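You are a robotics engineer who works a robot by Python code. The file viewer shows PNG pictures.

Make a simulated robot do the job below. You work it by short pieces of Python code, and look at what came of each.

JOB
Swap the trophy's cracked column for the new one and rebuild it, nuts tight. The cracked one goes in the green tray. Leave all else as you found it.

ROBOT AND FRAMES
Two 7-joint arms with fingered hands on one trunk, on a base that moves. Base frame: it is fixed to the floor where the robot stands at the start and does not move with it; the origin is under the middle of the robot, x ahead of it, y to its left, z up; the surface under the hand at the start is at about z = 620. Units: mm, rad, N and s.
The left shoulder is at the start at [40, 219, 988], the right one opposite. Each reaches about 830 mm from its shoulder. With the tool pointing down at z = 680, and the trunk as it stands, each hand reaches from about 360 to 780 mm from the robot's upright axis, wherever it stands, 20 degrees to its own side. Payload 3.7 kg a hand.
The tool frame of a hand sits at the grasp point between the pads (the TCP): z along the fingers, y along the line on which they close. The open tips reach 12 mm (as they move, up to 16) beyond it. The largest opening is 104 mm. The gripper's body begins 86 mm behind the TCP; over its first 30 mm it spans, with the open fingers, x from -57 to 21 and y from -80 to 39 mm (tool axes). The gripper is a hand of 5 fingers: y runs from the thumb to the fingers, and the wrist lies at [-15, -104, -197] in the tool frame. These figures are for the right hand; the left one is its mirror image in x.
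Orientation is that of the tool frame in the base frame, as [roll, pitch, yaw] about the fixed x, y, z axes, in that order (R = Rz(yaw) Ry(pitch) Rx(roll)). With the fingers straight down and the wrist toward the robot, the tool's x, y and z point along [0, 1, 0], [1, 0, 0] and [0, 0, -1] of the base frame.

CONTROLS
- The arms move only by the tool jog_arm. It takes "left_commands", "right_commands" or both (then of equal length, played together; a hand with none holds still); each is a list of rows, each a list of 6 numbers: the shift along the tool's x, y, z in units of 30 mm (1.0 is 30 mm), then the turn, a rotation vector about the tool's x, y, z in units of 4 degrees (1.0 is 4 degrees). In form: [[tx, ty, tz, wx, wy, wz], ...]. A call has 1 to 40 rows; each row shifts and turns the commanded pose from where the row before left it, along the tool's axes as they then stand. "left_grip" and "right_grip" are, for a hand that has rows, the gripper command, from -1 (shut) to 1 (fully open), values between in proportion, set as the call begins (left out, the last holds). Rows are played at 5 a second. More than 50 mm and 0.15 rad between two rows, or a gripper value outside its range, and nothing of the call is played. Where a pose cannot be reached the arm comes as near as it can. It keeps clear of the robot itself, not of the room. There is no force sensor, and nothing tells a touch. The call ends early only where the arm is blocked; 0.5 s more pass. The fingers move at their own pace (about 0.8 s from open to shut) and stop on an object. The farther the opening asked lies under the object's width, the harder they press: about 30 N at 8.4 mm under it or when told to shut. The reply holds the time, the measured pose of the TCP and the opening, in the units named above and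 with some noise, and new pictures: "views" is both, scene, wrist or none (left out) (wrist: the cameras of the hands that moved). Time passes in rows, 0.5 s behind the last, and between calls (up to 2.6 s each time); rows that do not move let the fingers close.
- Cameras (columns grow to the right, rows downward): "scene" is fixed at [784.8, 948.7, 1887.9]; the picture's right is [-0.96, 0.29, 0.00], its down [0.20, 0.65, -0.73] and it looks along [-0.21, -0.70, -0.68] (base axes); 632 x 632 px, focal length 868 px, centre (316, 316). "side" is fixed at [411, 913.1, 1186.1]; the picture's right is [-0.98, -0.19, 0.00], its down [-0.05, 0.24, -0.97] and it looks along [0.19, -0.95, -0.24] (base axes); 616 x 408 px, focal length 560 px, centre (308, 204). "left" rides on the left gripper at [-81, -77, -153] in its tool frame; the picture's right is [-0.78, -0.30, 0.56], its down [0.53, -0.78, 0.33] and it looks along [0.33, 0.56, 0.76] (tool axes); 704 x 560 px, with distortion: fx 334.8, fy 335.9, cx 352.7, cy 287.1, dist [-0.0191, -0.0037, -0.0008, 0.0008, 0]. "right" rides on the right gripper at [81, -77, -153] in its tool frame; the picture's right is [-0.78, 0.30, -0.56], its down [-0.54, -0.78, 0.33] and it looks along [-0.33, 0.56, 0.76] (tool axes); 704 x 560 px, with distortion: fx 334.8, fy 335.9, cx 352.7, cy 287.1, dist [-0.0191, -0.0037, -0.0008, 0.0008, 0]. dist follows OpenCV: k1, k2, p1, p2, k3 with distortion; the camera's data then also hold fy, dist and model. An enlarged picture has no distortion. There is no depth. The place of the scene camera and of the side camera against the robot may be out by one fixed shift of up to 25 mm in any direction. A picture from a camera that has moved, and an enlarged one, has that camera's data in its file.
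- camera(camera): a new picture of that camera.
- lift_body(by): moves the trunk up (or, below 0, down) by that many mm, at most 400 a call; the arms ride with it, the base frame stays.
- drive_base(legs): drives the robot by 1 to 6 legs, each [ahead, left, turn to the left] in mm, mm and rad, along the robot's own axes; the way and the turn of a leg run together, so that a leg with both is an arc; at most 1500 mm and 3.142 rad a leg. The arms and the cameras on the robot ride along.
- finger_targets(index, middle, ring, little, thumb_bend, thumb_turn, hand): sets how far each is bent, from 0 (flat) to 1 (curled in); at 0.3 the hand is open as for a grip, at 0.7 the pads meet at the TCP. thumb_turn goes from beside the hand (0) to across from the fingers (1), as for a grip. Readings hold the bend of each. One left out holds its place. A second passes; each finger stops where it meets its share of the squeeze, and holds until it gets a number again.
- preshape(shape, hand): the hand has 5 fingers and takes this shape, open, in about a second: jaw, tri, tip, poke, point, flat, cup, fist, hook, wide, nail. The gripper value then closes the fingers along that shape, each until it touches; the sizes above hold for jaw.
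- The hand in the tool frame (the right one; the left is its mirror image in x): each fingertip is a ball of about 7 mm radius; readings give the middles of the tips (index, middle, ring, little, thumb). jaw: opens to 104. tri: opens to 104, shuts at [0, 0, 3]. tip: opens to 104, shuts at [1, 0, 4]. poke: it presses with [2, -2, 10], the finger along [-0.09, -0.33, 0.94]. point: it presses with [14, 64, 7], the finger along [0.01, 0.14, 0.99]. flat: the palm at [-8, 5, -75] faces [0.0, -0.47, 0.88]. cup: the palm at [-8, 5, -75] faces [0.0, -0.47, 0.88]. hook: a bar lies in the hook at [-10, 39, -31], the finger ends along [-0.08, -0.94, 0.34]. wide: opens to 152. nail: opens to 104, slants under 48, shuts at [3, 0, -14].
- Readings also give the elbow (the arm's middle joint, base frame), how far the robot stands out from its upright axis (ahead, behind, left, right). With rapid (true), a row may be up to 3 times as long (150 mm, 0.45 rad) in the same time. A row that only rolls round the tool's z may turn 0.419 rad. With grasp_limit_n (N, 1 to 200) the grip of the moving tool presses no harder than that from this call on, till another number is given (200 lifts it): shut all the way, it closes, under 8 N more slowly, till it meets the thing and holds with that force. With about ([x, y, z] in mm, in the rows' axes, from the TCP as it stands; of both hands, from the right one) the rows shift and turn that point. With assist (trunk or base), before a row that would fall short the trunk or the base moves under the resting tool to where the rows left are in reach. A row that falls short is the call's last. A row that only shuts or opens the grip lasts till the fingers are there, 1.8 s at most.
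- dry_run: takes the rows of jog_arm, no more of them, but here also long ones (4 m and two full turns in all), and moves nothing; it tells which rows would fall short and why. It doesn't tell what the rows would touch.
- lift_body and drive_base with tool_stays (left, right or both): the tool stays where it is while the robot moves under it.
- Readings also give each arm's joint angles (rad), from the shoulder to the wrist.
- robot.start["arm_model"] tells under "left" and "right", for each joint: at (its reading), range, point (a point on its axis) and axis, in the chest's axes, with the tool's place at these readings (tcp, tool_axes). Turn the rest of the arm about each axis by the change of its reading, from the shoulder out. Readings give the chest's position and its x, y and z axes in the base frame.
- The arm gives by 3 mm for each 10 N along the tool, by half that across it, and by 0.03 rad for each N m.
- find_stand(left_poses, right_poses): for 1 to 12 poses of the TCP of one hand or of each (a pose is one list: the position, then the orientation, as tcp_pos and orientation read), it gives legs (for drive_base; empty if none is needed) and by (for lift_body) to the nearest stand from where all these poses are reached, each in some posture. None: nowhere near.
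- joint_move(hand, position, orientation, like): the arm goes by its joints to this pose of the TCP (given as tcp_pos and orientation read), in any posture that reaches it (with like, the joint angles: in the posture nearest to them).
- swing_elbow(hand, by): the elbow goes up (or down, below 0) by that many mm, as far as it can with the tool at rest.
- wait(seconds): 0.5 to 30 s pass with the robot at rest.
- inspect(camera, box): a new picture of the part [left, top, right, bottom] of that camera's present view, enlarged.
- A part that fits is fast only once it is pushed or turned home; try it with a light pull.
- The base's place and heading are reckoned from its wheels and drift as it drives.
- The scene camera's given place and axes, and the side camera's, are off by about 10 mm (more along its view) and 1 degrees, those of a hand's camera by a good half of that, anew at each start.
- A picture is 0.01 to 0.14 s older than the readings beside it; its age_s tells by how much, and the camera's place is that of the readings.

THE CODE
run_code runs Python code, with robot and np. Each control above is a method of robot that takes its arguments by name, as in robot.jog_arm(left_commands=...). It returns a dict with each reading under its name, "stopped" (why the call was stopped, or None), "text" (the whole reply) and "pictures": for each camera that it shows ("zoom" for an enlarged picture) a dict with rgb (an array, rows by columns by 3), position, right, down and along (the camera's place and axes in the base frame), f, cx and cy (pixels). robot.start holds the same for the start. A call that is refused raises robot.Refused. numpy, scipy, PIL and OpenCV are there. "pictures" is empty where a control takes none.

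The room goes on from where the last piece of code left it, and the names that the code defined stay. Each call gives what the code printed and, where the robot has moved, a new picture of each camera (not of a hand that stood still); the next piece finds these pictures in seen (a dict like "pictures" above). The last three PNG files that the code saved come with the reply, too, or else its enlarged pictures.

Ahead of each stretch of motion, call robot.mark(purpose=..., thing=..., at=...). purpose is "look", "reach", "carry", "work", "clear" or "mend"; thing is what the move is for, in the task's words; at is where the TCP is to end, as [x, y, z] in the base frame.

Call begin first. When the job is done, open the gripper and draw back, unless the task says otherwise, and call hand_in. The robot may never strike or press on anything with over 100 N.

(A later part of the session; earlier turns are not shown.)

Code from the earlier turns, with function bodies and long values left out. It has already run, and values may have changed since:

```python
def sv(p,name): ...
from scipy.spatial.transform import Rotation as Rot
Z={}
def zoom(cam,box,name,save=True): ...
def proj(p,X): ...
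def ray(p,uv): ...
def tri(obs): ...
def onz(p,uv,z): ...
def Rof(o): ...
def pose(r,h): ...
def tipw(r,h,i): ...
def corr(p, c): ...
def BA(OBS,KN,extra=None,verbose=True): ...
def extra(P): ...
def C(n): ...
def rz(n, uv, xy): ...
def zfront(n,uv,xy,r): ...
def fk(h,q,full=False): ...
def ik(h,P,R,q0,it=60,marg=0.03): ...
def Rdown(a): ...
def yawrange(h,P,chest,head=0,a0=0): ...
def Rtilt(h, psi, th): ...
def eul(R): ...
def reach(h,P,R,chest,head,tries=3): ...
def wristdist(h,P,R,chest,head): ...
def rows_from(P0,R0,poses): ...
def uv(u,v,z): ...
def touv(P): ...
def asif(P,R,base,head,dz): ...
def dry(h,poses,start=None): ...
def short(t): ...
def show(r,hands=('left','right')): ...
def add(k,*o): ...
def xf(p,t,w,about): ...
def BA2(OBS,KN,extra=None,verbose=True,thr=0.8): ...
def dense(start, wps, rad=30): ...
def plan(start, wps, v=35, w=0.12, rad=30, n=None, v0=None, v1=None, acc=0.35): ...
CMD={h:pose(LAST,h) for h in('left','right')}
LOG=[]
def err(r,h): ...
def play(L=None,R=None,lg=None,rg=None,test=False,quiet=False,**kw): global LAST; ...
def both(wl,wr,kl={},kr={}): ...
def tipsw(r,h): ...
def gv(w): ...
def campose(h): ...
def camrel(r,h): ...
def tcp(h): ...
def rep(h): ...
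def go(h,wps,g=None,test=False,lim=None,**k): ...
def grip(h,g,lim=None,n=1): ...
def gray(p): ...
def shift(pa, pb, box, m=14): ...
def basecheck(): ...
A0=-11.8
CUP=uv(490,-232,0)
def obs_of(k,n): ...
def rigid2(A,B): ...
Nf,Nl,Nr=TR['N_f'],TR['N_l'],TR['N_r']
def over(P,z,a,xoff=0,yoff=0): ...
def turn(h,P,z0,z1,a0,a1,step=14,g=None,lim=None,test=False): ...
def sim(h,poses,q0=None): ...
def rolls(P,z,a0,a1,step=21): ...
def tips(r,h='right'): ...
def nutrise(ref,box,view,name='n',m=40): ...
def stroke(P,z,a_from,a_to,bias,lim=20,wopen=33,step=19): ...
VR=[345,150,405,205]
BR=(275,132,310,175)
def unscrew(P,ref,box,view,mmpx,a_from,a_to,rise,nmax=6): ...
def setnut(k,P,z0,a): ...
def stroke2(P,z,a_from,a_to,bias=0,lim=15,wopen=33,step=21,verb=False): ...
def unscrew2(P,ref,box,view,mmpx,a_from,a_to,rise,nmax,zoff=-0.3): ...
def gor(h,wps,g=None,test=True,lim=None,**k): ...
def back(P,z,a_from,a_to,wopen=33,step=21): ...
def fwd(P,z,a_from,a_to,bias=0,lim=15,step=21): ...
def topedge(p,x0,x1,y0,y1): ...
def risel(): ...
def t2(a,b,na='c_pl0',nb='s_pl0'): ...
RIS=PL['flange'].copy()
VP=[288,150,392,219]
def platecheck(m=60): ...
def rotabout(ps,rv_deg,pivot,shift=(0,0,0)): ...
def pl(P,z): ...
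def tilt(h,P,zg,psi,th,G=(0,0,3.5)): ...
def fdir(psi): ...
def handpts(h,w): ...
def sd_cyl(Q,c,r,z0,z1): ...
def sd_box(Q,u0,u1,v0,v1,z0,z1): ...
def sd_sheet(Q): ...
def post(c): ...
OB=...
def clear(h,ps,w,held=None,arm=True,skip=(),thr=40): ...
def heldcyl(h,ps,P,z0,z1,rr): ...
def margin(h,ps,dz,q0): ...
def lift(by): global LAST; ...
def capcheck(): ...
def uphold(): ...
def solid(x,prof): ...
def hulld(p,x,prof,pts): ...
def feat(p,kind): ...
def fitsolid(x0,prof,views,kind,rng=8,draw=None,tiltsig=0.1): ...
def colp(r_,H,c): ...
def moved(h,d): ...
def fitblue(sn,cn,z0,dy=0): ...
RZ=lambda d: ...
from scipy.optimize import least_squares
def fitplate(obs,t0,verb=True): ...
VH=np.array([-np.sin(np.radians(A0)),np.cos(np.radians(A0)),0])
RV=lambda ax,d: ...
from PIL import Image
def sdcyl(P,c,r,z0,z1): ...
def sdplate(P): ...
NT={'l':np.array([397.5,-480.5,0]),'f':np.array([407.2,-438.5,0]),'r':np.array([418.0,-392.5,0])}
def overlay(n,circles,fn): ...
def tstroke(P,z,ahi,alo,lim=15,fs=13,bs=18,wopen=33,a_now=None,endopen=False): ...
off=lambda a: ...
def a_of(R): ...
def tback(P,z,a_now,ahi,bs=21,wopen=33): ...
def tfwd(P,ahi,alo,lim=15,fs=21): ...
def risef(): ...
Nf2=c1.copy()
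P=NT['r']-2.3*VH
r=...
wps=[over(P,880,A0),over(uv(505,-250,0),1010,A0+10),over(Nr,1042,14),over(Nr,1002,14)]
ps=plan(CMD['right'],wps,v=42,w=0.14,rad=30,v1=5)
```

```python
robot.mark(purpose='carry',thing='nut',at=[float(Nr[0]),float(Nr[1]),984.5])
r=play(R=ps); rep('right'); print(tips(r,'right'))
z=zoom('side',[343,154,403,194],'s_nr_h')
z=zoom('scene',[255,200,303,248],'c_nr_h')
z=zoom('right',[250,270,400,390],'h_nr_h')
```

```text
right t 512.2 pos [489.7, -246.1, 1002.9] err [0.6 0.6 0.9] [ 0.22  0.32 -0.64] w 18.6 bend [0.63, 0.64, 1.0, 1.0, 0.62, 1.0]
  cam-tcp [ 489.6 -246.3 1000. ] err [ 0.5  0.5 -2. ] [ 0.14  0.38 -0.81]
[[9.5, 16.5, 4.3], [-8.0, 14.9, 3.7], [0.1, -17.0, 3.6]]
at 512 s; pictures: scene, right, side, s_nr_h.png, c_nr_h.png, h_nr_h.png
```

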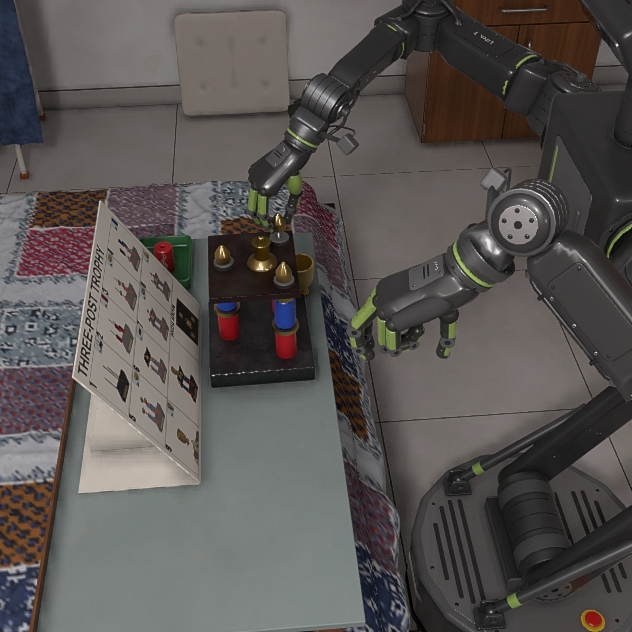

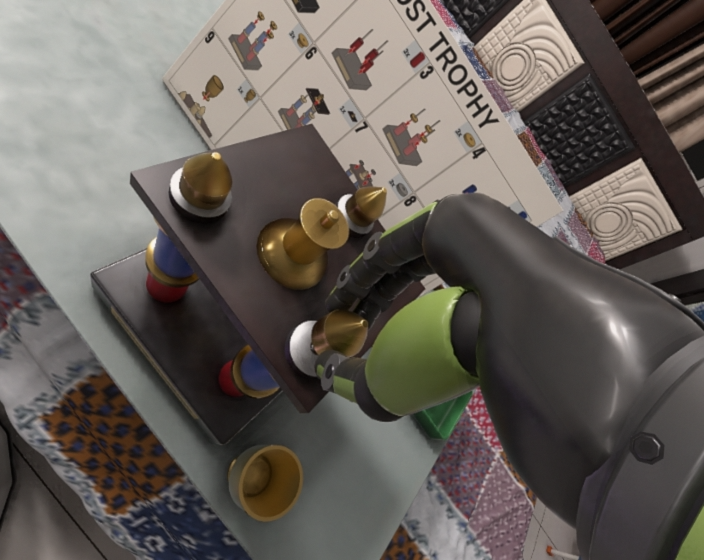

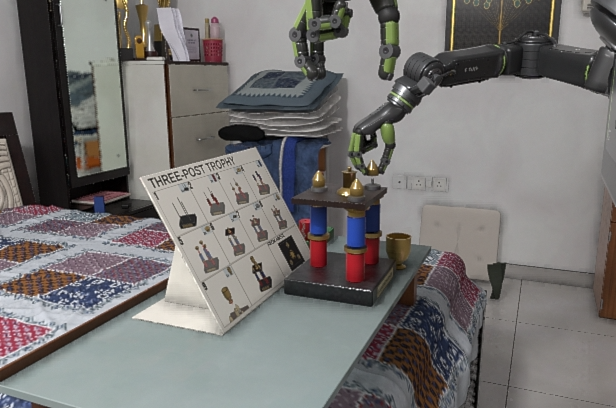

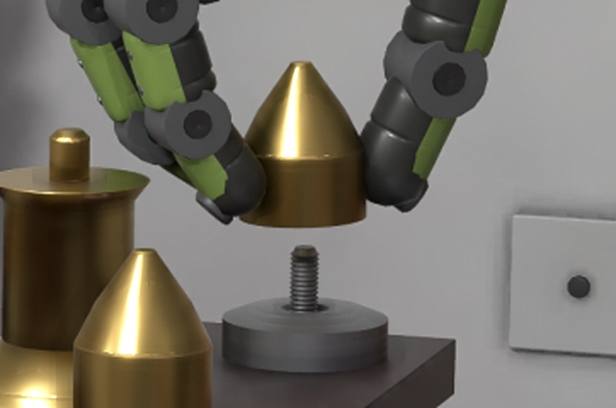

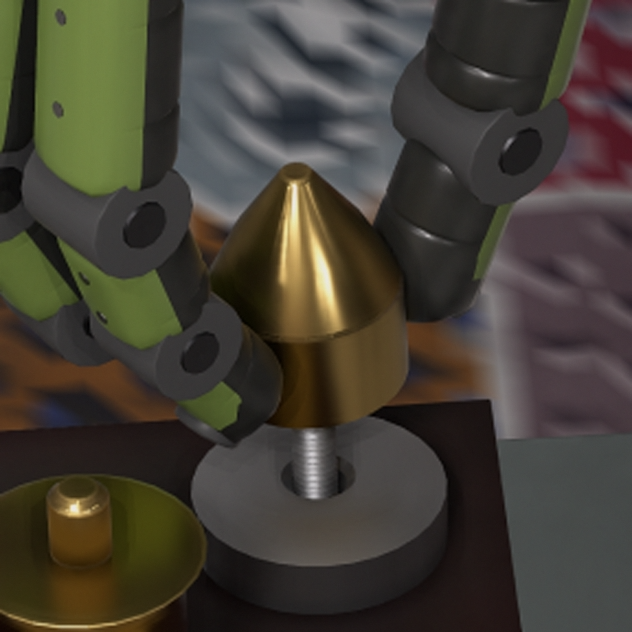

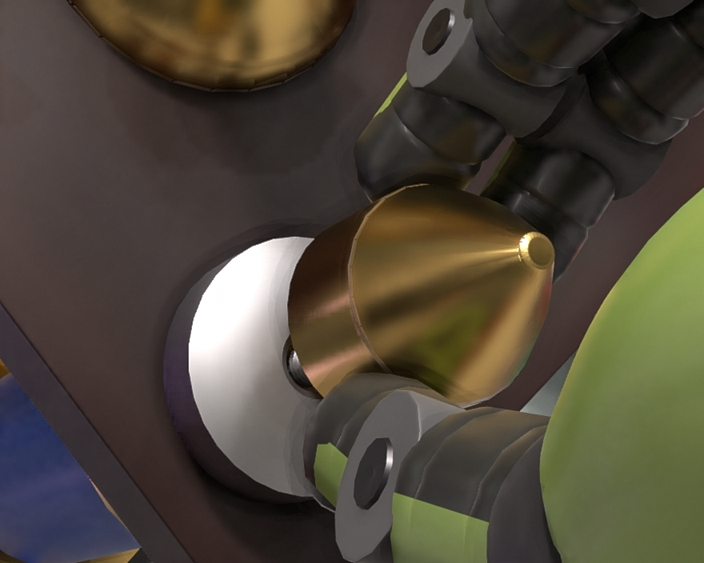

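```python
cs,ch,cc=C('s_nr_h'),C('h_nr_h'),C('c_nr_h')
T1,e=tri([(cs,(301,63)),(cc,(296,171))]); print('tip',np.round(T1,1),np.round(e,2))
T2,e=tri([(cs,(301,63)),(ch,(537,250))]); print('tip h',np.round(T2,1),np.round(e,2))
R1,e=tri([(cs,(304,307)),(cc,(317,478))]); print('rod',np.round(R1,1),np.round(e,2))
d=R1-T1; d[2]=0; print(d)
if np.linalg.norm(d)<3:
    Q=np.array([Nr[0],Nr[1],0])+d-np.array([0.3,0.4,0])
    ps=[over(Q,zz,14) for zz in (999,996,993,990)]
    r=play(R=ps); rep('right'); print(tips(r,'right'))
    z=zoom('side',[343,154,403,194],'s_nr_h2')
    z=zoom('right',[250,270,400,390],'h_nr_h2')
```

```text
tip [ 490.6 -244.4 1022.7] [0.07 0.07]
tip h [ 489.8 -245.6 1021.9] [1.08 1.08]
rod [ 489.2 -245.4  971.9] [0.21 0.21]
[-1.39382124 -0.96806306  0.        ]
right t 514.1 pos [487.7, -247.5, 991.2] err [0.3 0.6 1.2] [ 0.13  0.18 -0.64] w 19.3 bend [0.63, 0.64, 1.0, 1.0, 0.62, 1.0]
  cam-tcp [ 488.3 -246.3  990. ] err [0.9 1.8 0. ] [ 0.23  0.15 -0.76]
[[9.5, 16.5, 4.3], [-8.0, 14.9, 3.7], [-0.2, -16.7, 2.2]]
at 514 s; pictures: scene, right, side, s_nr_h2.png, h_nr_h2.png
```

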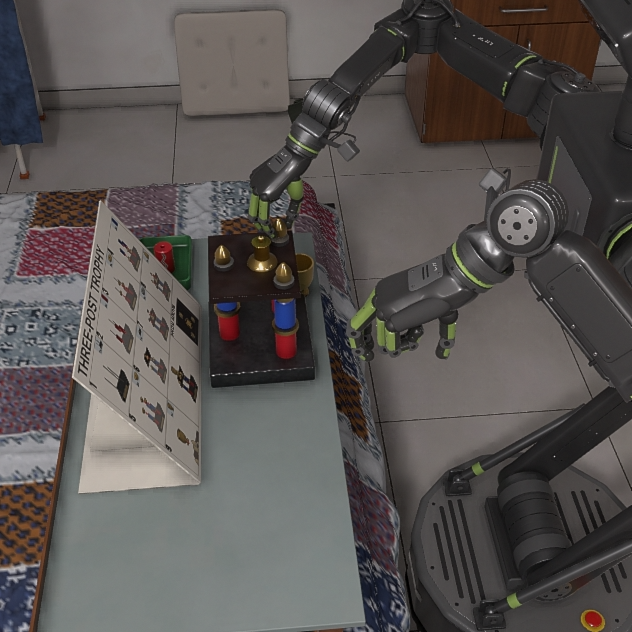

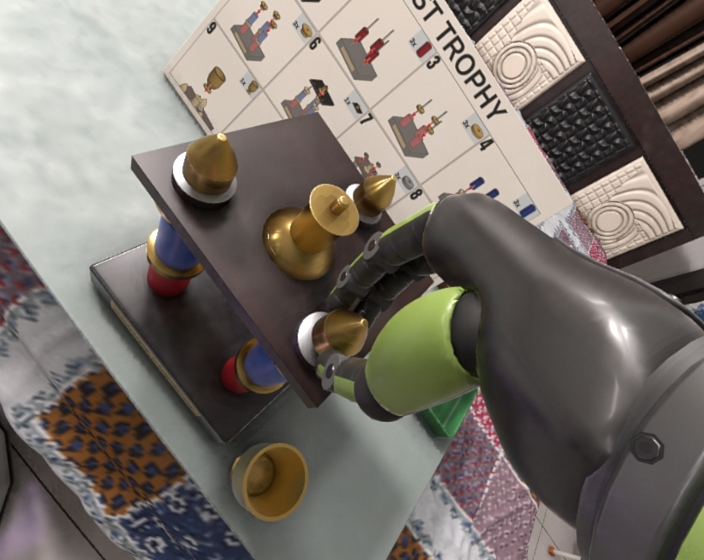

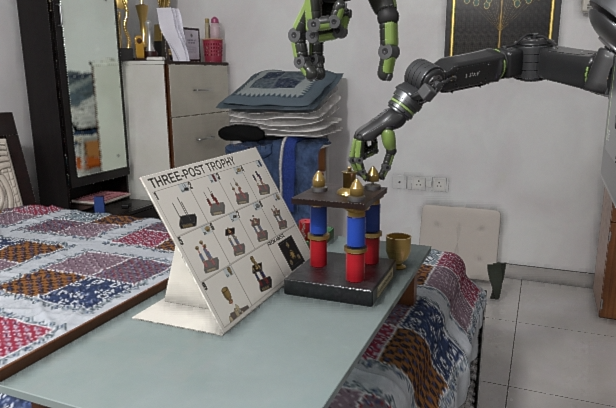

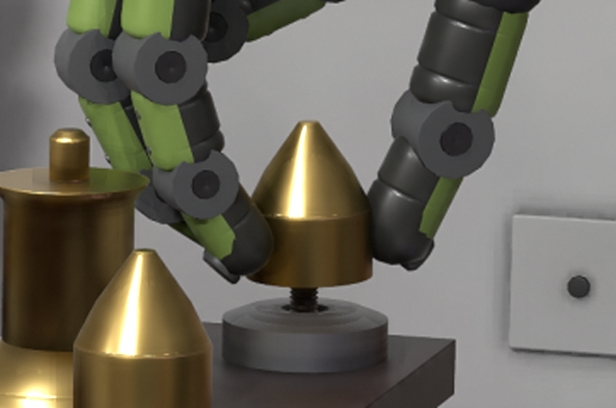

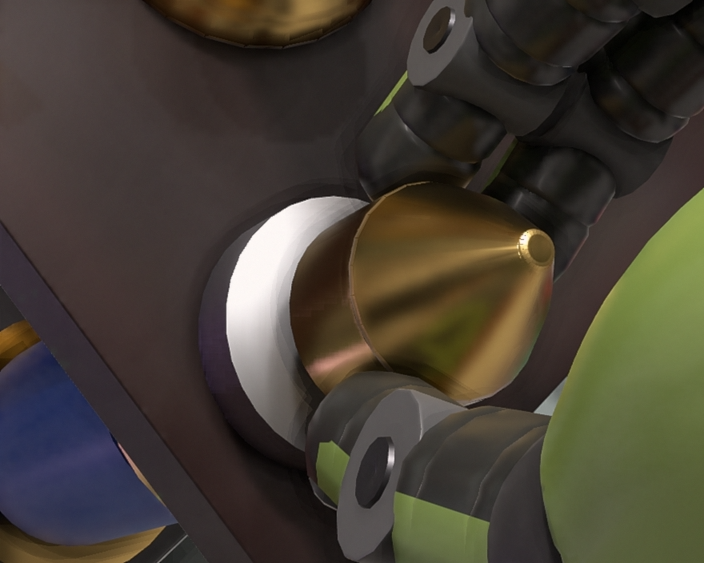

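```python
robot.mark(purpose='work',thing='nut',at=[float(Nr[0]),float(Nr[1]),984.0])
Nr2=np.array([Nr[0]-0.7,Nr[1]-0.8,0])
ps=[over(Q,987.5,14),over(Q,985,14),over(Nr2,984.6,7)]
ps+=[over(Nr2,984.6,a) for a in np.linspace(7,-272,17)[1:]]
r=play(R=ps); rep('right'); print(tips(r,'right'))
def riser_():
    s=nutrise('n0',BR,VR); return round(-s[1]*0.29,2),s
if not r['stopped']:
    r=tback(Nr2,983.0,-272,14,bs=19,wopen=34); print(err(r,'right'),riser_())
z=zoom('side',VR,'r_new')
Image.fromarray(np.hstack([Z['n0']['rgb'],Z['r_new']['rgb']])).save('cmp_r.png')
```

```text
right t 518.6 pos [490.0, -245.8, 984.7] err [1.6 1.7 0.1] [ 0.44  0.21 -0.84] w 19.3 bend [0.64, 0.65, 1.0, 1.0, 0.62, 1.0]
  cam-tcp [ 489.7 -245.6  986.4] err [1.3 1.9 1.8] [ 0.43  0.21 -0.88]
[[8.2, 14.6, 3.9], [-9.0, 14.1, 3.3], [0.1, -17.9, 3.7]]
(array([-1.1,  1.9,  2.1]), array([ 0.01, -0.03, -0.29])) (2.46, (0.3, -8.5, 0.93))
at 522 s; pictures: scene, right, side, r_new.png, cmp_r.png
```

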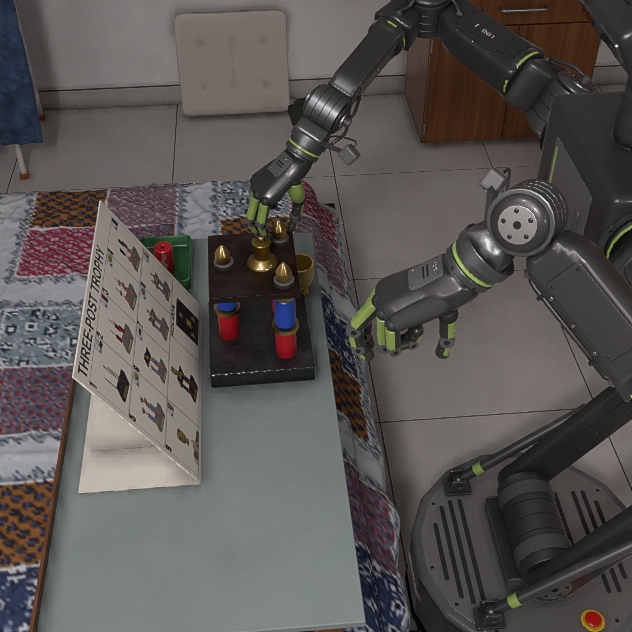

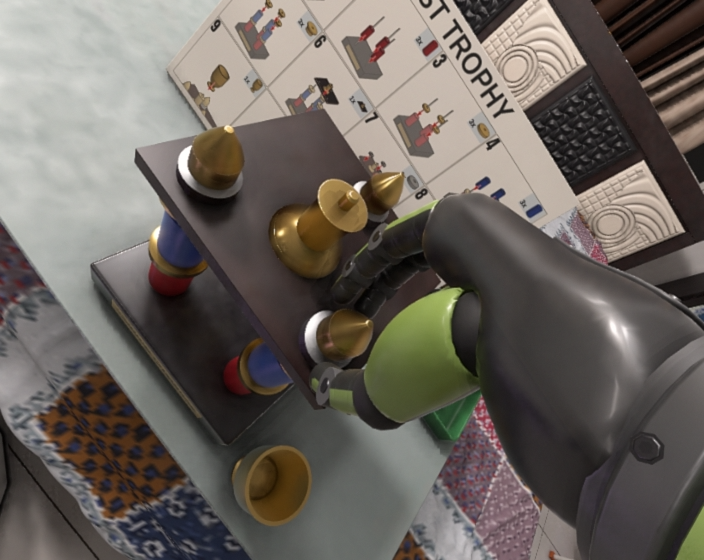

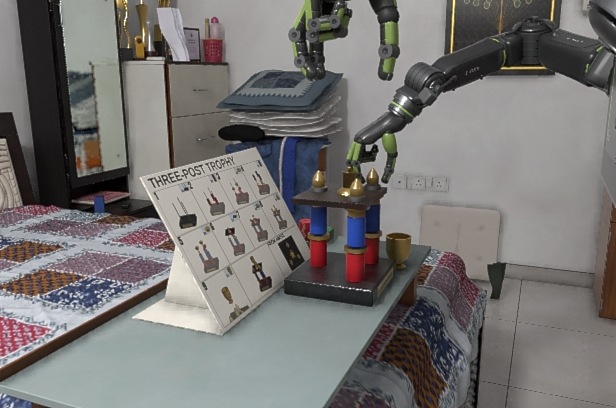

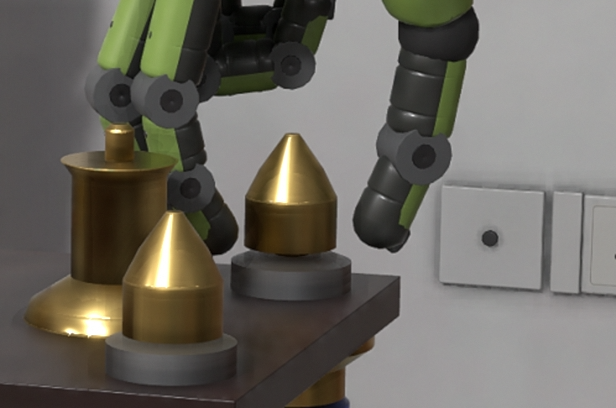

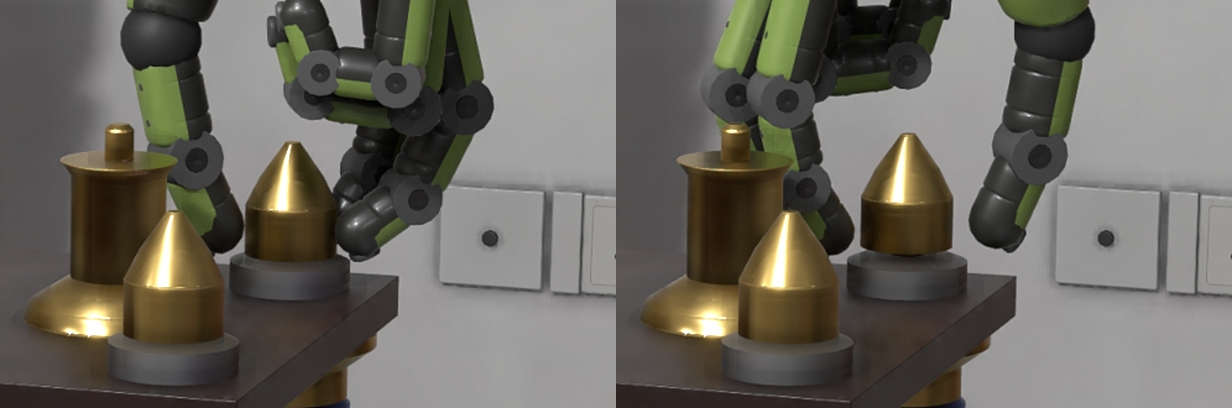

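```python
basecheck()
Nr2=Nr2+np.array([0,-0.6,0])
ahi=14; rs=2.46
for k in range(3):
    P_=CMD['right'][0].copy(); P_[2]=0
    r=tfwd(P_,ahi,-272,fs=19)
    if r['stopped']: break
    ahi=11
    zz=980.8+max(0,rs-1.0); zz=zz if CMD['right'][0][2]-zz>0.6 else CMD['right'][0][2]
    r=tback(Nr2,zz,-272,ahi,bs=19,wopen=33)
    if r['stopped']: break
    rs_old=rs; rs,s=riser_(); print('rise',rs,s,'z',round(zz,1),err(r,'right')[0])
    if rs<0.6 or rs_old-rs<0.4 or s[2]<0.85: break
basecheck()
z=zoom('side',VR,'r_new')
```

```text
base shift px: side (-0.1, -0.0, 0.99) (-0.1, 0.0, 0.99) scene (-0.8, -0.1, 1.0) (-0.8, 0.1, 1.0)
right t 527.1 pos [487.8, -247.5, 984.3] err [-0.6  0.   1.3] [ 0.28  0.5  -0.9 ] w 19.9 bend [0.64, 0.64, 1.0, 1.0, 0.62, 1.0]
    [[9.0, 15.9, 2.3], [-8.3, 16.5, 4.2], [-0.9, -17.7, 3.7]]
rise 1.74 (0.2, -6.0, 0.94) z 982.3 [-1.7 -0.2 -0.7]
right t 535.1 pos [488.6, -247.8, 982.2] err [ 0.2  0.3 -0.1] [ 0.39  0.33 -0.73] w 18.7 bend [0.64, 0.65, 1.0, 1.0, 0.62, 1.0]
    [[8.5, 15.2, 3.6], [-9.2, 14.6, 2.7], [-1.3, -17.4, 1.7]]
rise 0.84 (0.4, -2.9, 0.93) z 981.5 [-0.7  0.5  1. ]
right t 543.7 pos [488.3, -245.3, 982.8] err [-0.1  2.8  1.3] [ 0.22  0.39 -0.44] w 17.5 bend [0.65, 0.65, 1.0, 1.0, 0.62, 1.0]
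    [[9.2, 13.3, 3.9], [-9.5, 15.3, 3.3], [-2.9, -17.1, 2.7]]
rise 0.17 (0.4, -0.6, 0.94) z 980.8 [-1.   0.7  0.7]
  base shift px: side (-0.1, -0.0, 1.0) (-0.1, -0.0, 0.99) scene (-0.7, -0.2, 1.0) (-0.8, 0.1, 1.0)
at 547 s; pictures: scene, right, side, r_new.png
```

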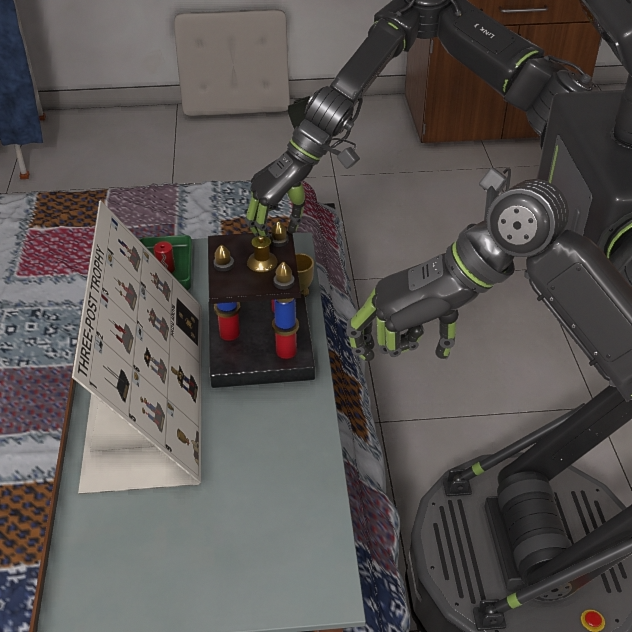

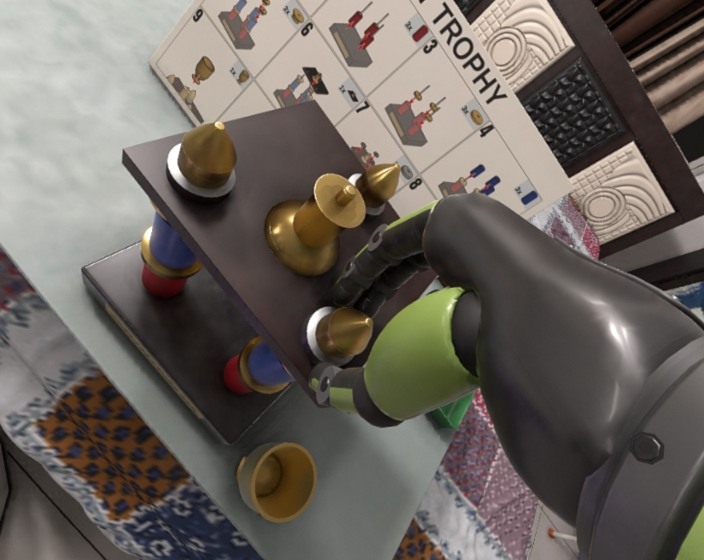

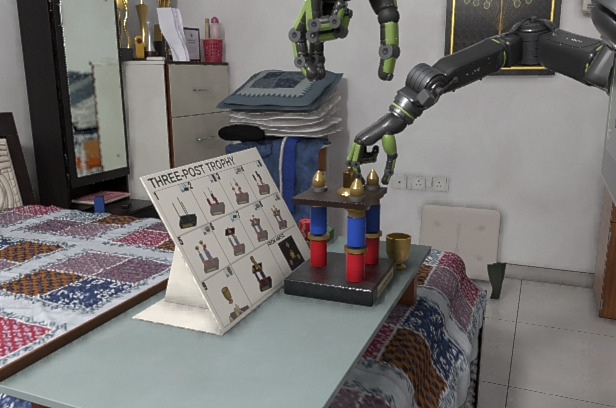

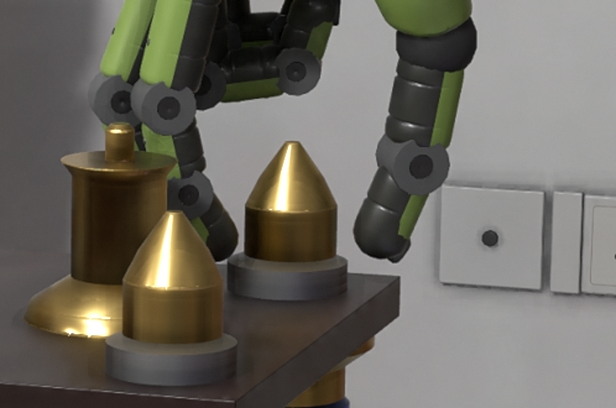

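```python
r=tfwd(Nr2,11,-130,lim=28,fs=12); a_now=-130
for k in range(3):
    th=r['right_fingertips'][4][0]; tw=err(r,'right')[1][2]
    print('thumb',th,'twist',tw)
    if th<-4.5 or r['stopped']: break
    r=play(R=[over(Nr2,CMD['right'][0][2],a_now-12*(i+1)) for i in range(3)]); a_now-=36
    print(tips(r,'right'))
print(a_now); rep('right'); basecheck()
z=zoom('side',VR,'r_new')
z=zoom('right',[250,270,400,390],'h_nr_t')
```

```text
right t 551.1 pos [483.9, -242.9, 982.1] err [-4.5  5.2  1.3] [-0.11  0.54 -0.22] w 15.1 bend [0.63, 0.7, 1.0, 1.0, 0.63, 1.0]
    [[8.3, 16.2, 4.5], [-10.1, 9.6, 1.0], [-5.8, -13.0, 1.4]]
thumb -5.8 twist -0.22
-130
  cam-tcp [ 485.1 -243.3  982.9] err [-3.3  4.8  2.1] [-0.03  0.55 -0.26]
  base shift px: side (-0.1, -0.1, 0.99) (-0.1, -0.0, 0.99) scene (-0.7, -0.2, 0.99) (-0.8, 0.1, 1.0)
at 551 s; pictures: scene, right, side, r_new.png, h_nr_t.png
```

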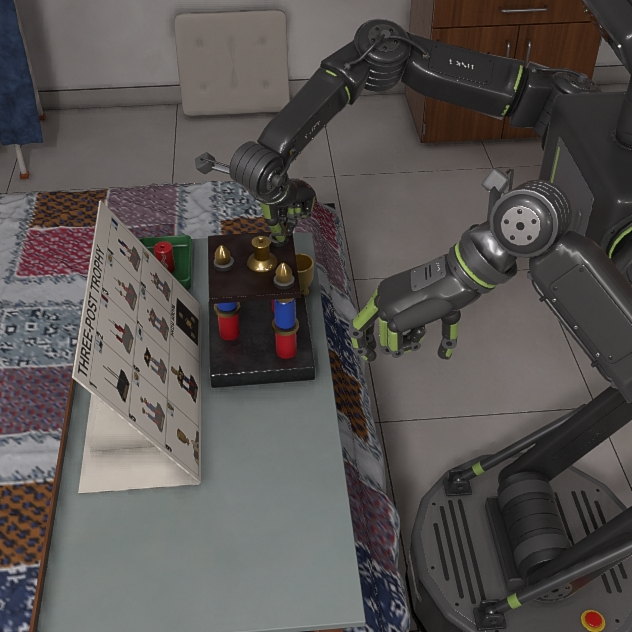

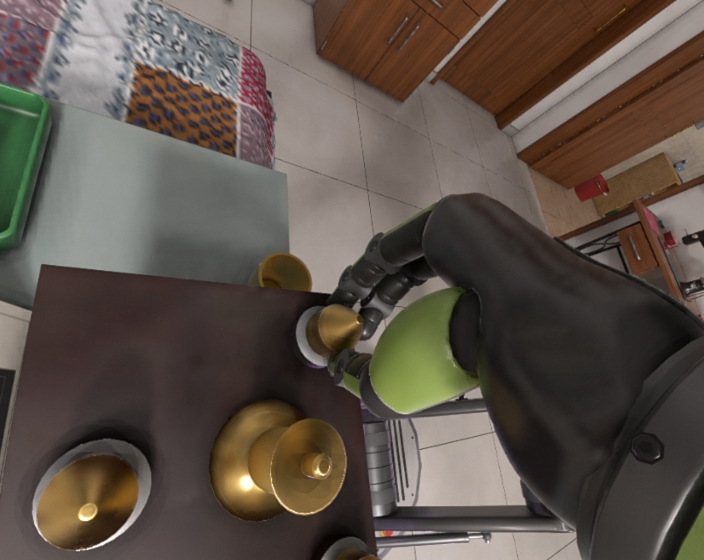

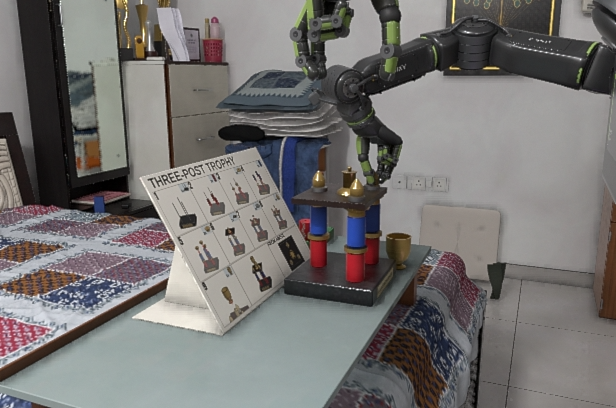

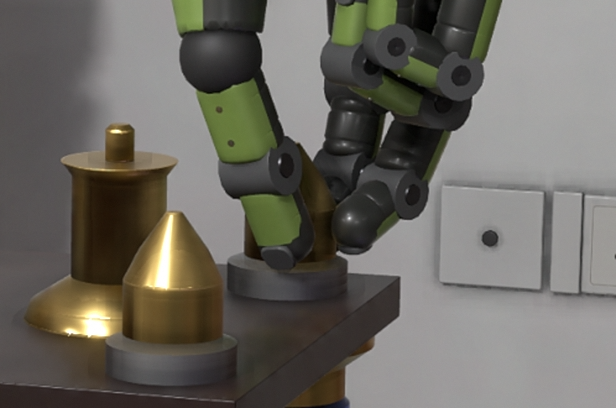

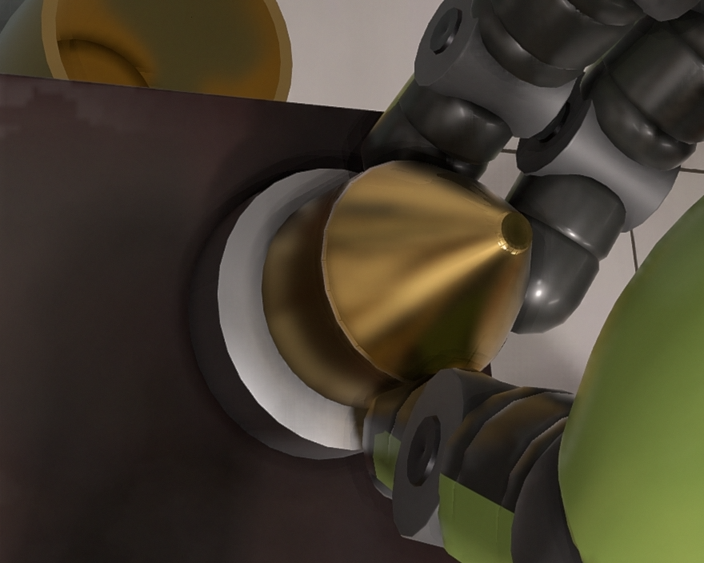

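```python
robot.mark(purpose='clear',thing='nut',at=[float(Nr2[0]),float(Nr2[1]),1040.0])
r=grip('right',gv(40))
print(riser_())
OB['nut_r']=lambda P: np.minimum(sdcyl(P,Nr,13,969,986),sdcyl(P,Nr,6,969,1004))
for i,(h,cm,rr) in enumerate(LOG[:14]):
    p,R=cm
    print(i,h,round(rr['t'],1),np.round(p,1),np.round(np.degrees(Rot.from_matrix(R).as_euler('xyz')),1),np.round(np.array(rr[h+'_tcp_pos'])-p,1),rr[h+'_grip_width'],[rr[h+'_fingertips'][k] for k in (0,1,4)])
z=zoom('side',VR,'r_new')
z=zoom('side',[370,215,430,275],'s_cup')
z=zoom('scene',[280,245,328,300],'c_cup')
print(CUP)
```

```text
right t 552.6 pos [489.0, -247.6, 982.1] err [0.6 0.5 1.3] [ 0.14  0.11 -0.39] w 41.1 bend [0.55, 0.55, 0.96, 0.98, 0.54, 1.0]
  cam-tcp [ 489.1 -246.8  982.3] err [0.8 1.3 1.5] [ 0.02  0.17 -0.5 ]
  tips [[7.4, 27.0, 4.1], [-9.6, 27.4, 4.2], [0.1, -27.7, 2.8]]
(-0.17, (-0.2, 0.6, 0.94))
0 left 9.4 [ 470.  290. 1200.] [180.   0.  70.] [-0.8  0.1  0.4] 103.6 [[-6.2, 58.0, 2.3], [10.5, 58.3, 3.7], [0.3, -59.3, 1.9]]
1 right 9.4 [ 530.8 -194.5 1108. ] [180.   0. -10.] [0.1 0.7 1.3] 102.1 [[7.3, 58.2, 2.8], [-8.3, 59.3, 4.4], [-1.0, -60.1, 2.5]]
2 right 10.7 [ 531.2 -195.5 1066. ] [180.   0. -10.] [ 0.2  0.6 -0.4] 77.4 [[9.1, 47.1, 4.2], [-8.4, 46.4, 4.4], [0.6, -47.0, 3.1]]
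3 right 12.2 [ 531.2 -195.5 1066. ] [180.   0. -10.] [ 0.2  0.3 -0.3] 49.8 [[8.7, 31.6, 4.5], [-8.6, 32.6, 4.0], [0.0, -32.9, 2.5]]
4 right 13.0 [ 531.2 -195.5 1069. ] [180.   0. -10.] [ 0.   1.3 -1.5] 47.8 [[8.7, 31.6, 4.5], [-9.6, 30.6, 4.0], [0.0, -32.9, 2.5]]
5 right 14.3 [ 531.2 -195.3 1067.5] [180.   0.  14.] [-4.4 -0.  -0.4] 46.6 [[6.6, 31.1, 4.6], [-10.4, 27.5, 4.0], [5.9, -32.4, 3.1]]
6 right 15.0 [ 531.2 -195.3 1067.5] [180.   0.  14.] [-2.9 -0.9  0.6] 42.0 [[8.2, 30.9, 3.6], [-9.5, 28.4, 4.0], [2.2, -32.3, 3.7]]
7 right 16.1 [ 531.1 -195.1 1067. ] [180.   0.  34.] [-3.5 -4.   0.2] 41.2 [[7.2, 31.3, 3.8], [-10.8, 27.1, 4.7], [7.0, -31.8, 2.8]]
8 right 17.2 [ 531.2 -195.2 1067. ] [180.   0.  20.] [ 0.5 -1.9  0.1] 40.1 [[9.7, 30.1, 3.8], [-8.1, 30.6, 4.2], [-5.9, -31.6, 2.1]]
9 right 18.3 [ 531.2 -195.2 1072. ] [180.   0.  20.] [0.1 0.4 0.7] 40.2 [[10.8, 29.8, 4.2], [-6.8, 31.5, 3.9], [-5.9, -31.6, 2.1]]
10 right 22.9 [ 432.3 -326.8  825.6] [180.    0.   78.2] [ 0.4 -0.6 -0.3] 40.3 [[9.0, 30.3, 3.6], [-9.5, 29.2, 4.2], [2.0, -31.8, 3.8]]
11 right 23.3 [ 432.3 -326.8  823.1] [180.    0.   78.2] [ 0.9 -0.6  2.2] 40.3 [[9.0, 30.3, 3.6], [-9.5, 29.2, 4.2], [0.0, -30.8, 2.8]]
12 right 24.8 [ 432.3 -326.8  823.1] [180.    0.   78.2] [0.6 0.7 1. ] 78.3 [[9.3, 46.9, 3.6], [-8.5, 46.6, 4.1], [-0.3, -49.5, 3.1]]
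13 right 25.9 [ 431.4 -331.2  875. ] [180.    0.   78.2] [-2.1  1.2  0.8] 77.6 [[9.3, 46.9, 3.6], [-8.5, 46.6, 4.1], [-0.4, -48.2, 3.7]]
[ 432.20193647 -327.3002996     0.        ]
at 553 s; pictures: scene, right, side, r_new.png, s_cup.png, c_cup.png
```

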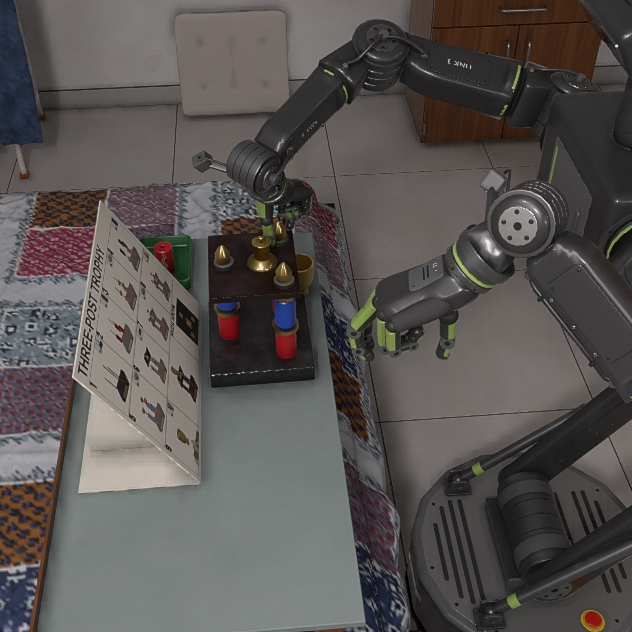

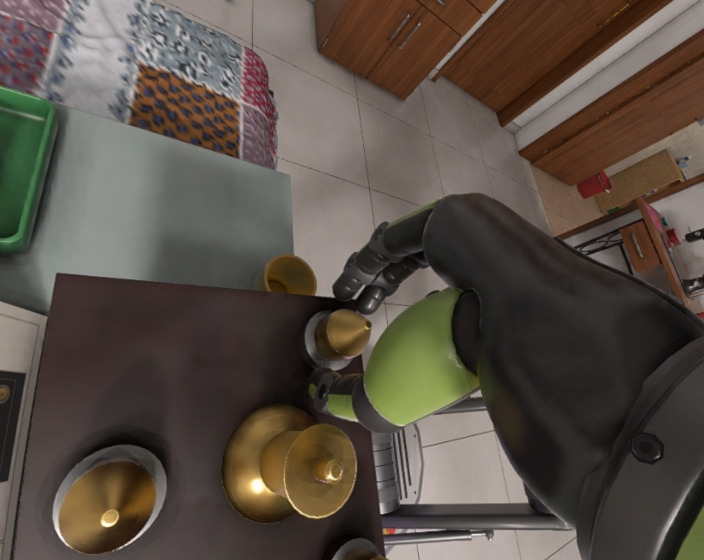

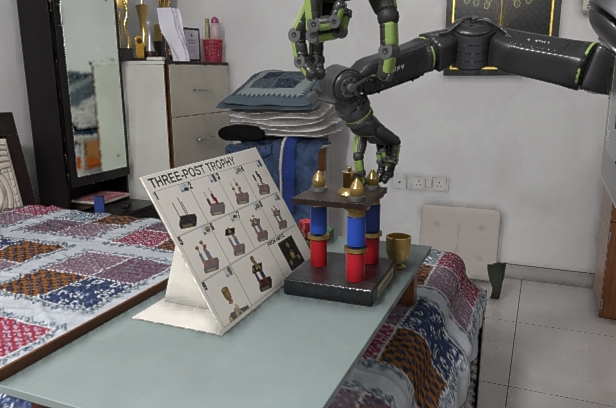

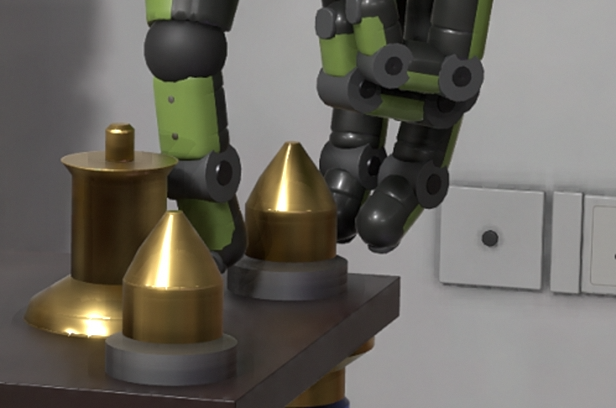

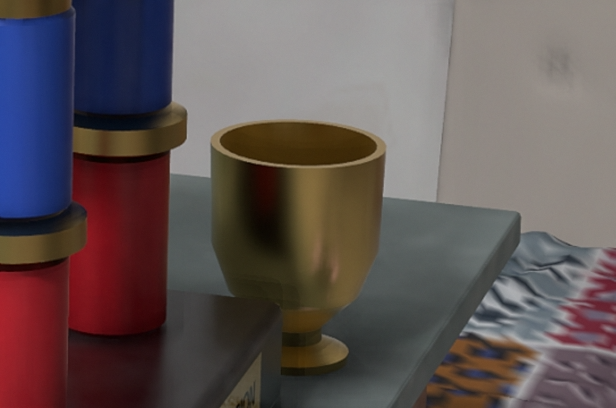

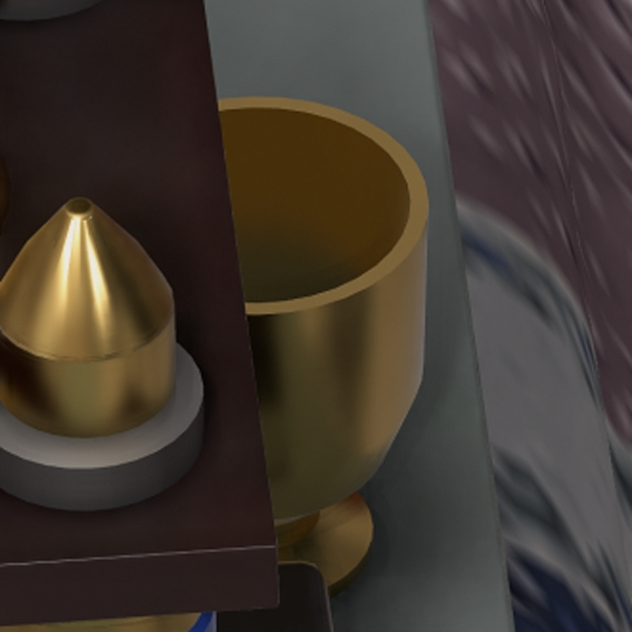

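```python
T,e=tri([(C('s_cup'),(298,144)),(C('c_cup'),(261,205))]); print('cup rim',np.round(T,1),np.round(e,2))
CP=np.array([432.8,-327.8,0])
wps=[over(Nr2,1045,-130),over(uv(500,-215,0),1040,-60),over(CP,950,A0),over(CP,868,A0)]
ps=plan(CMD['right'],wps,v=42,w=0.14,rad=30,v1=12)
clear('right',ps[:2],40); clear('right',ps[2:]+[over(CP,824,A0)],80)
for p,R in ps: print(np.round(p,1),round(a_of(R)))
ok=play(R=ps,test=True)
```

```text
cup rim [ 433.6 -321.7  839.1] [0.29 0.29]
clearance {'post_r': (15.1, 0.0, (0, -27, 3)), 'plate': (18.2, 0.0, (-9, 26, 3)), 'riser': (11.4, 0.0, (0, -33, -22)), 'rods': (12.4, 0.0, (0, -27, 3)), 'nut_r': (5.1, 0.0, (0, -27, 3))}
clearance {'base': (36.2, 17.5, (9, 46, 3)), 'post_r': (35.3, 0.0, (0, -47, 3)), 'cup': (5.7, 17.5, (0, -45, -18)), 'plate': (38.5, 0.0, (0, -47, 3)), 'riser': (5.2, 0.0, (0, -47, 3)), 'rods': (35.6, 0.0, (0, -47, 3)), 'nut_r': (26.1, 0.0, (0, -47, 3))}
[ 488.4 -248.1 1000.6] -130
[ 486.6 -250.7 1031. ] -127
[ 481.8 -258.1 1040.2] -119
[ 476.9 -265.5 1042.8] -111
[ 472.  -272.8 1043.1] -103
[ 467.1 -280.2 1042.5] -95
[ 462.2 -287.6 1041.9] -87
[ 457.4 -294.7 1040.7] -79
[ 452.9 -301.4 1038.1] -71
[ 448.8 -307.4 1033.5] -63
[ 445.2 -312.5 1026.4] -55
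[ 442.2 -316.5 1015.9] -47
[ 440.  -319.2 1001.4] -39
[ 437.9 -321.7  986.5] -31
[ 435.8 -324.2  971. ] -23
[ 433.7 -326.7  948.5] -15
[ 432.8 -327.8  912.3] -12
[ 432.8 -327.8  885.1] -12
[ 432.8 -327.8  868. ] -12
dry [19] every row is in reach
at 553 s; pictures: scene, side
```

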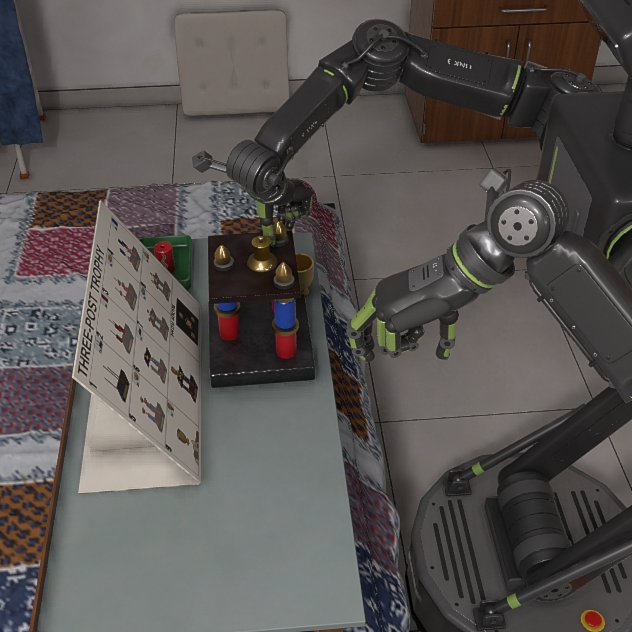

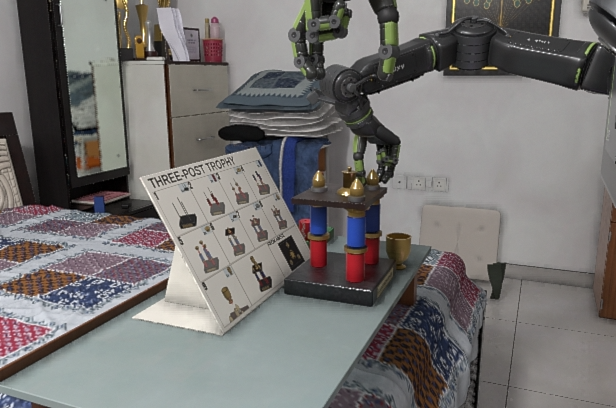

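```python
CP=np.array([433.0,-326.5,0])
wps=[over(Nr2,1045,-130),over(uv(500,-215,0),1040,-60),over(CP,950,A0),over(CP,895,A0)]
ps=plan(CMD['right'],wps,v=42,w=0.14,rad=30,v1=14)
robot.mark(purpose='reach',thing='cup',at=[float(CP[0]),float(CP[1]),825.0])
r=play(R=ps); rep('right')
z=zoom('right',[200,270,400,430],'h_cup')
print([riser_() for _ in range(2)],risef(),round(float(risel()),2))
z=zoom('side',VP,'s_after_r')
```

```text
right t 556.9 pos [432.3, -325.5, 895.7] err [-0.7  1.   0.7] [ 0.09  0.13 -0.51] w 41.1 bend [0.55, 0.55, 0.95, 0.96, 0.54, 1.0]
  cam-tcp [ 432.8 -325.   896. ] err [-0.2  1.5  1. ] [ 0.17  0.14 -0.53]
[(0.32, (0.0, -1.1, 0.94)), (0.32, (0.0, -1.1, 0.94))] (np.float64(-0.03), (-0.5, 0.1, 0.99)) -0.09
at 557 s; pictures: scene, right, side, h_cup.png, s_after_r.png
```

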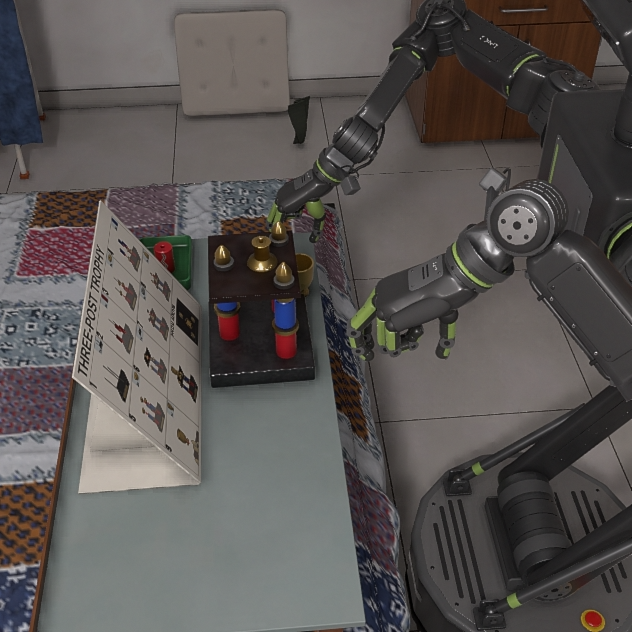

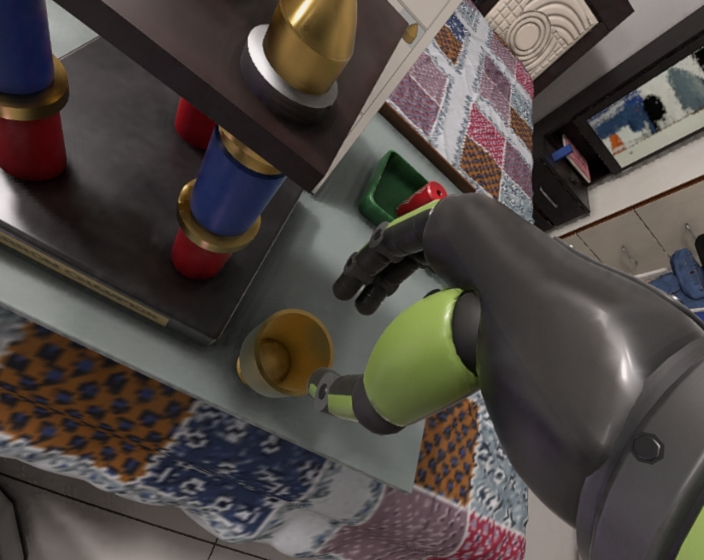

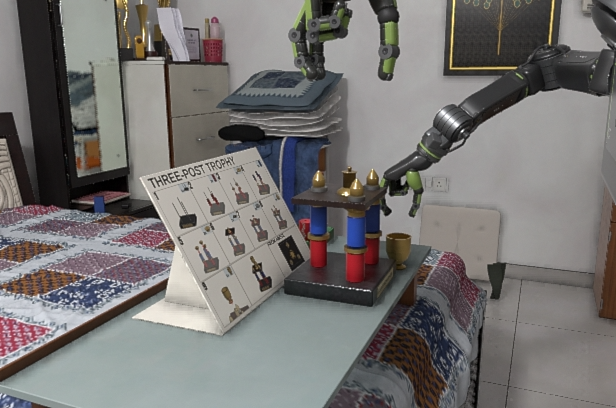

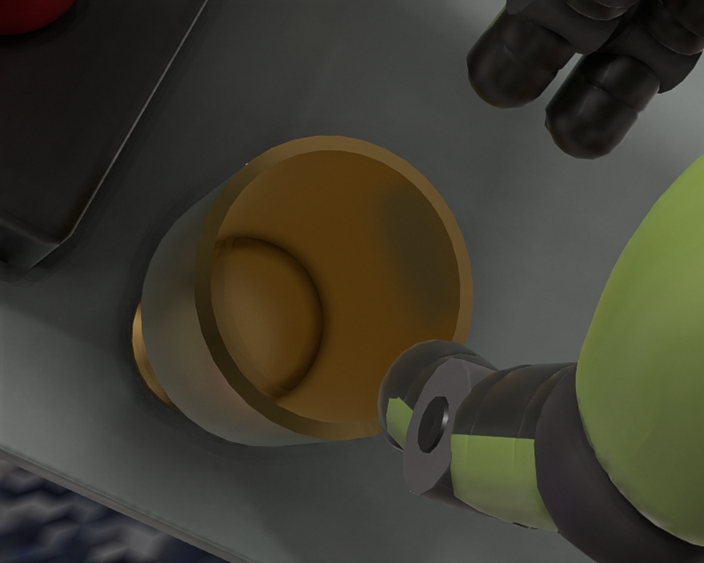

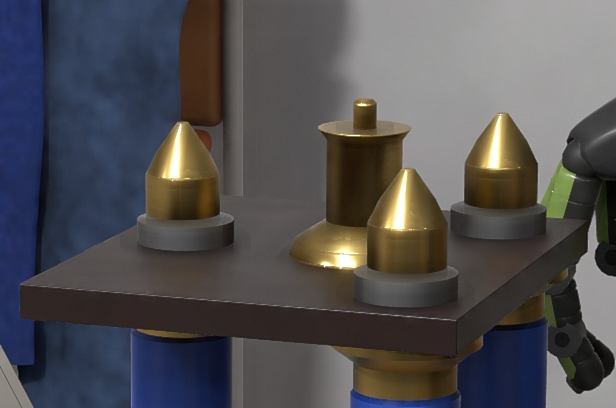

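```python
import cv2
V3=[285,125,400,215]
ims=[]
for k in range(4):
    zoom('side',V3,'s_now3',save=False); ims.append(Z['s_now3']['rgb'].astype(np.float32))
now=np.mean(ims,0); ref=Z['s_ref3']['rgb'].astype(np.float32)
c=C('s_now3')
def ecc(a,b,box):
    x0,y0,x1,y1=box
    A=cv2.GaussianBlur(a,(0,0),0.8); B=cv2.GaussianBlur(b,(0,0),0.8)
    from scipy import ndimage as ni
    def res(x):
        o=[]
        for ch in range(3):
            s=ni.shift(B[y0-6:y1+6,x0-6:x1+6,ch],(-x[1],-x[0]),order=3,mode='nearest')[6:-6,6:-6]
            o.append((s*x[2]+x[3]-A[y0:y1,x0:x1,ch]).ravel())
        return np.concatenate(o)
    s=least_squares(res,[0,0,1,0.],loss='soft_l1',f_scale=6,diff_step=None,x_scale=[1,1,.1,10])
    return s.x[:2]
for nm,N in (('f',Nf),('l',Nl),('r',Nr),('stud',np.array([RIS[0],RIS[1],1016.]))):
    q=np.array(proj(c,np.array([N[0],N[1],N[2]]))).ravel(); q2=np.array(proj(c,np.array([N[0],N[1],N[2]-1]))).ravel()
    sc=q2[1]-q[1]; x,y=int(q[0]),int(q[1])
    d=ecc(ref,now,(x-14,y-7,x+14,y+16)); print(nm,'rise %.2f mm'%(-d[1]/sc),'dx %.2f'%(d[0]/sc))
Image.fromarray(np.hstack([ref,now]).astype(np.uint8)).save('cmp3.png')
print(onz(C('h_cup'),(333,287),839.3))
```

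```text
f rise -0.02 mm dx -0.09
l rise 0.00 mm dx -0.11
r rise -0.02 mm dx -0.07
stud rise 0.03 mm dx 0.10
[ 430.93003799 -322.22976978  839.3       ]
at 557 s; pictures: cmp3.png
```

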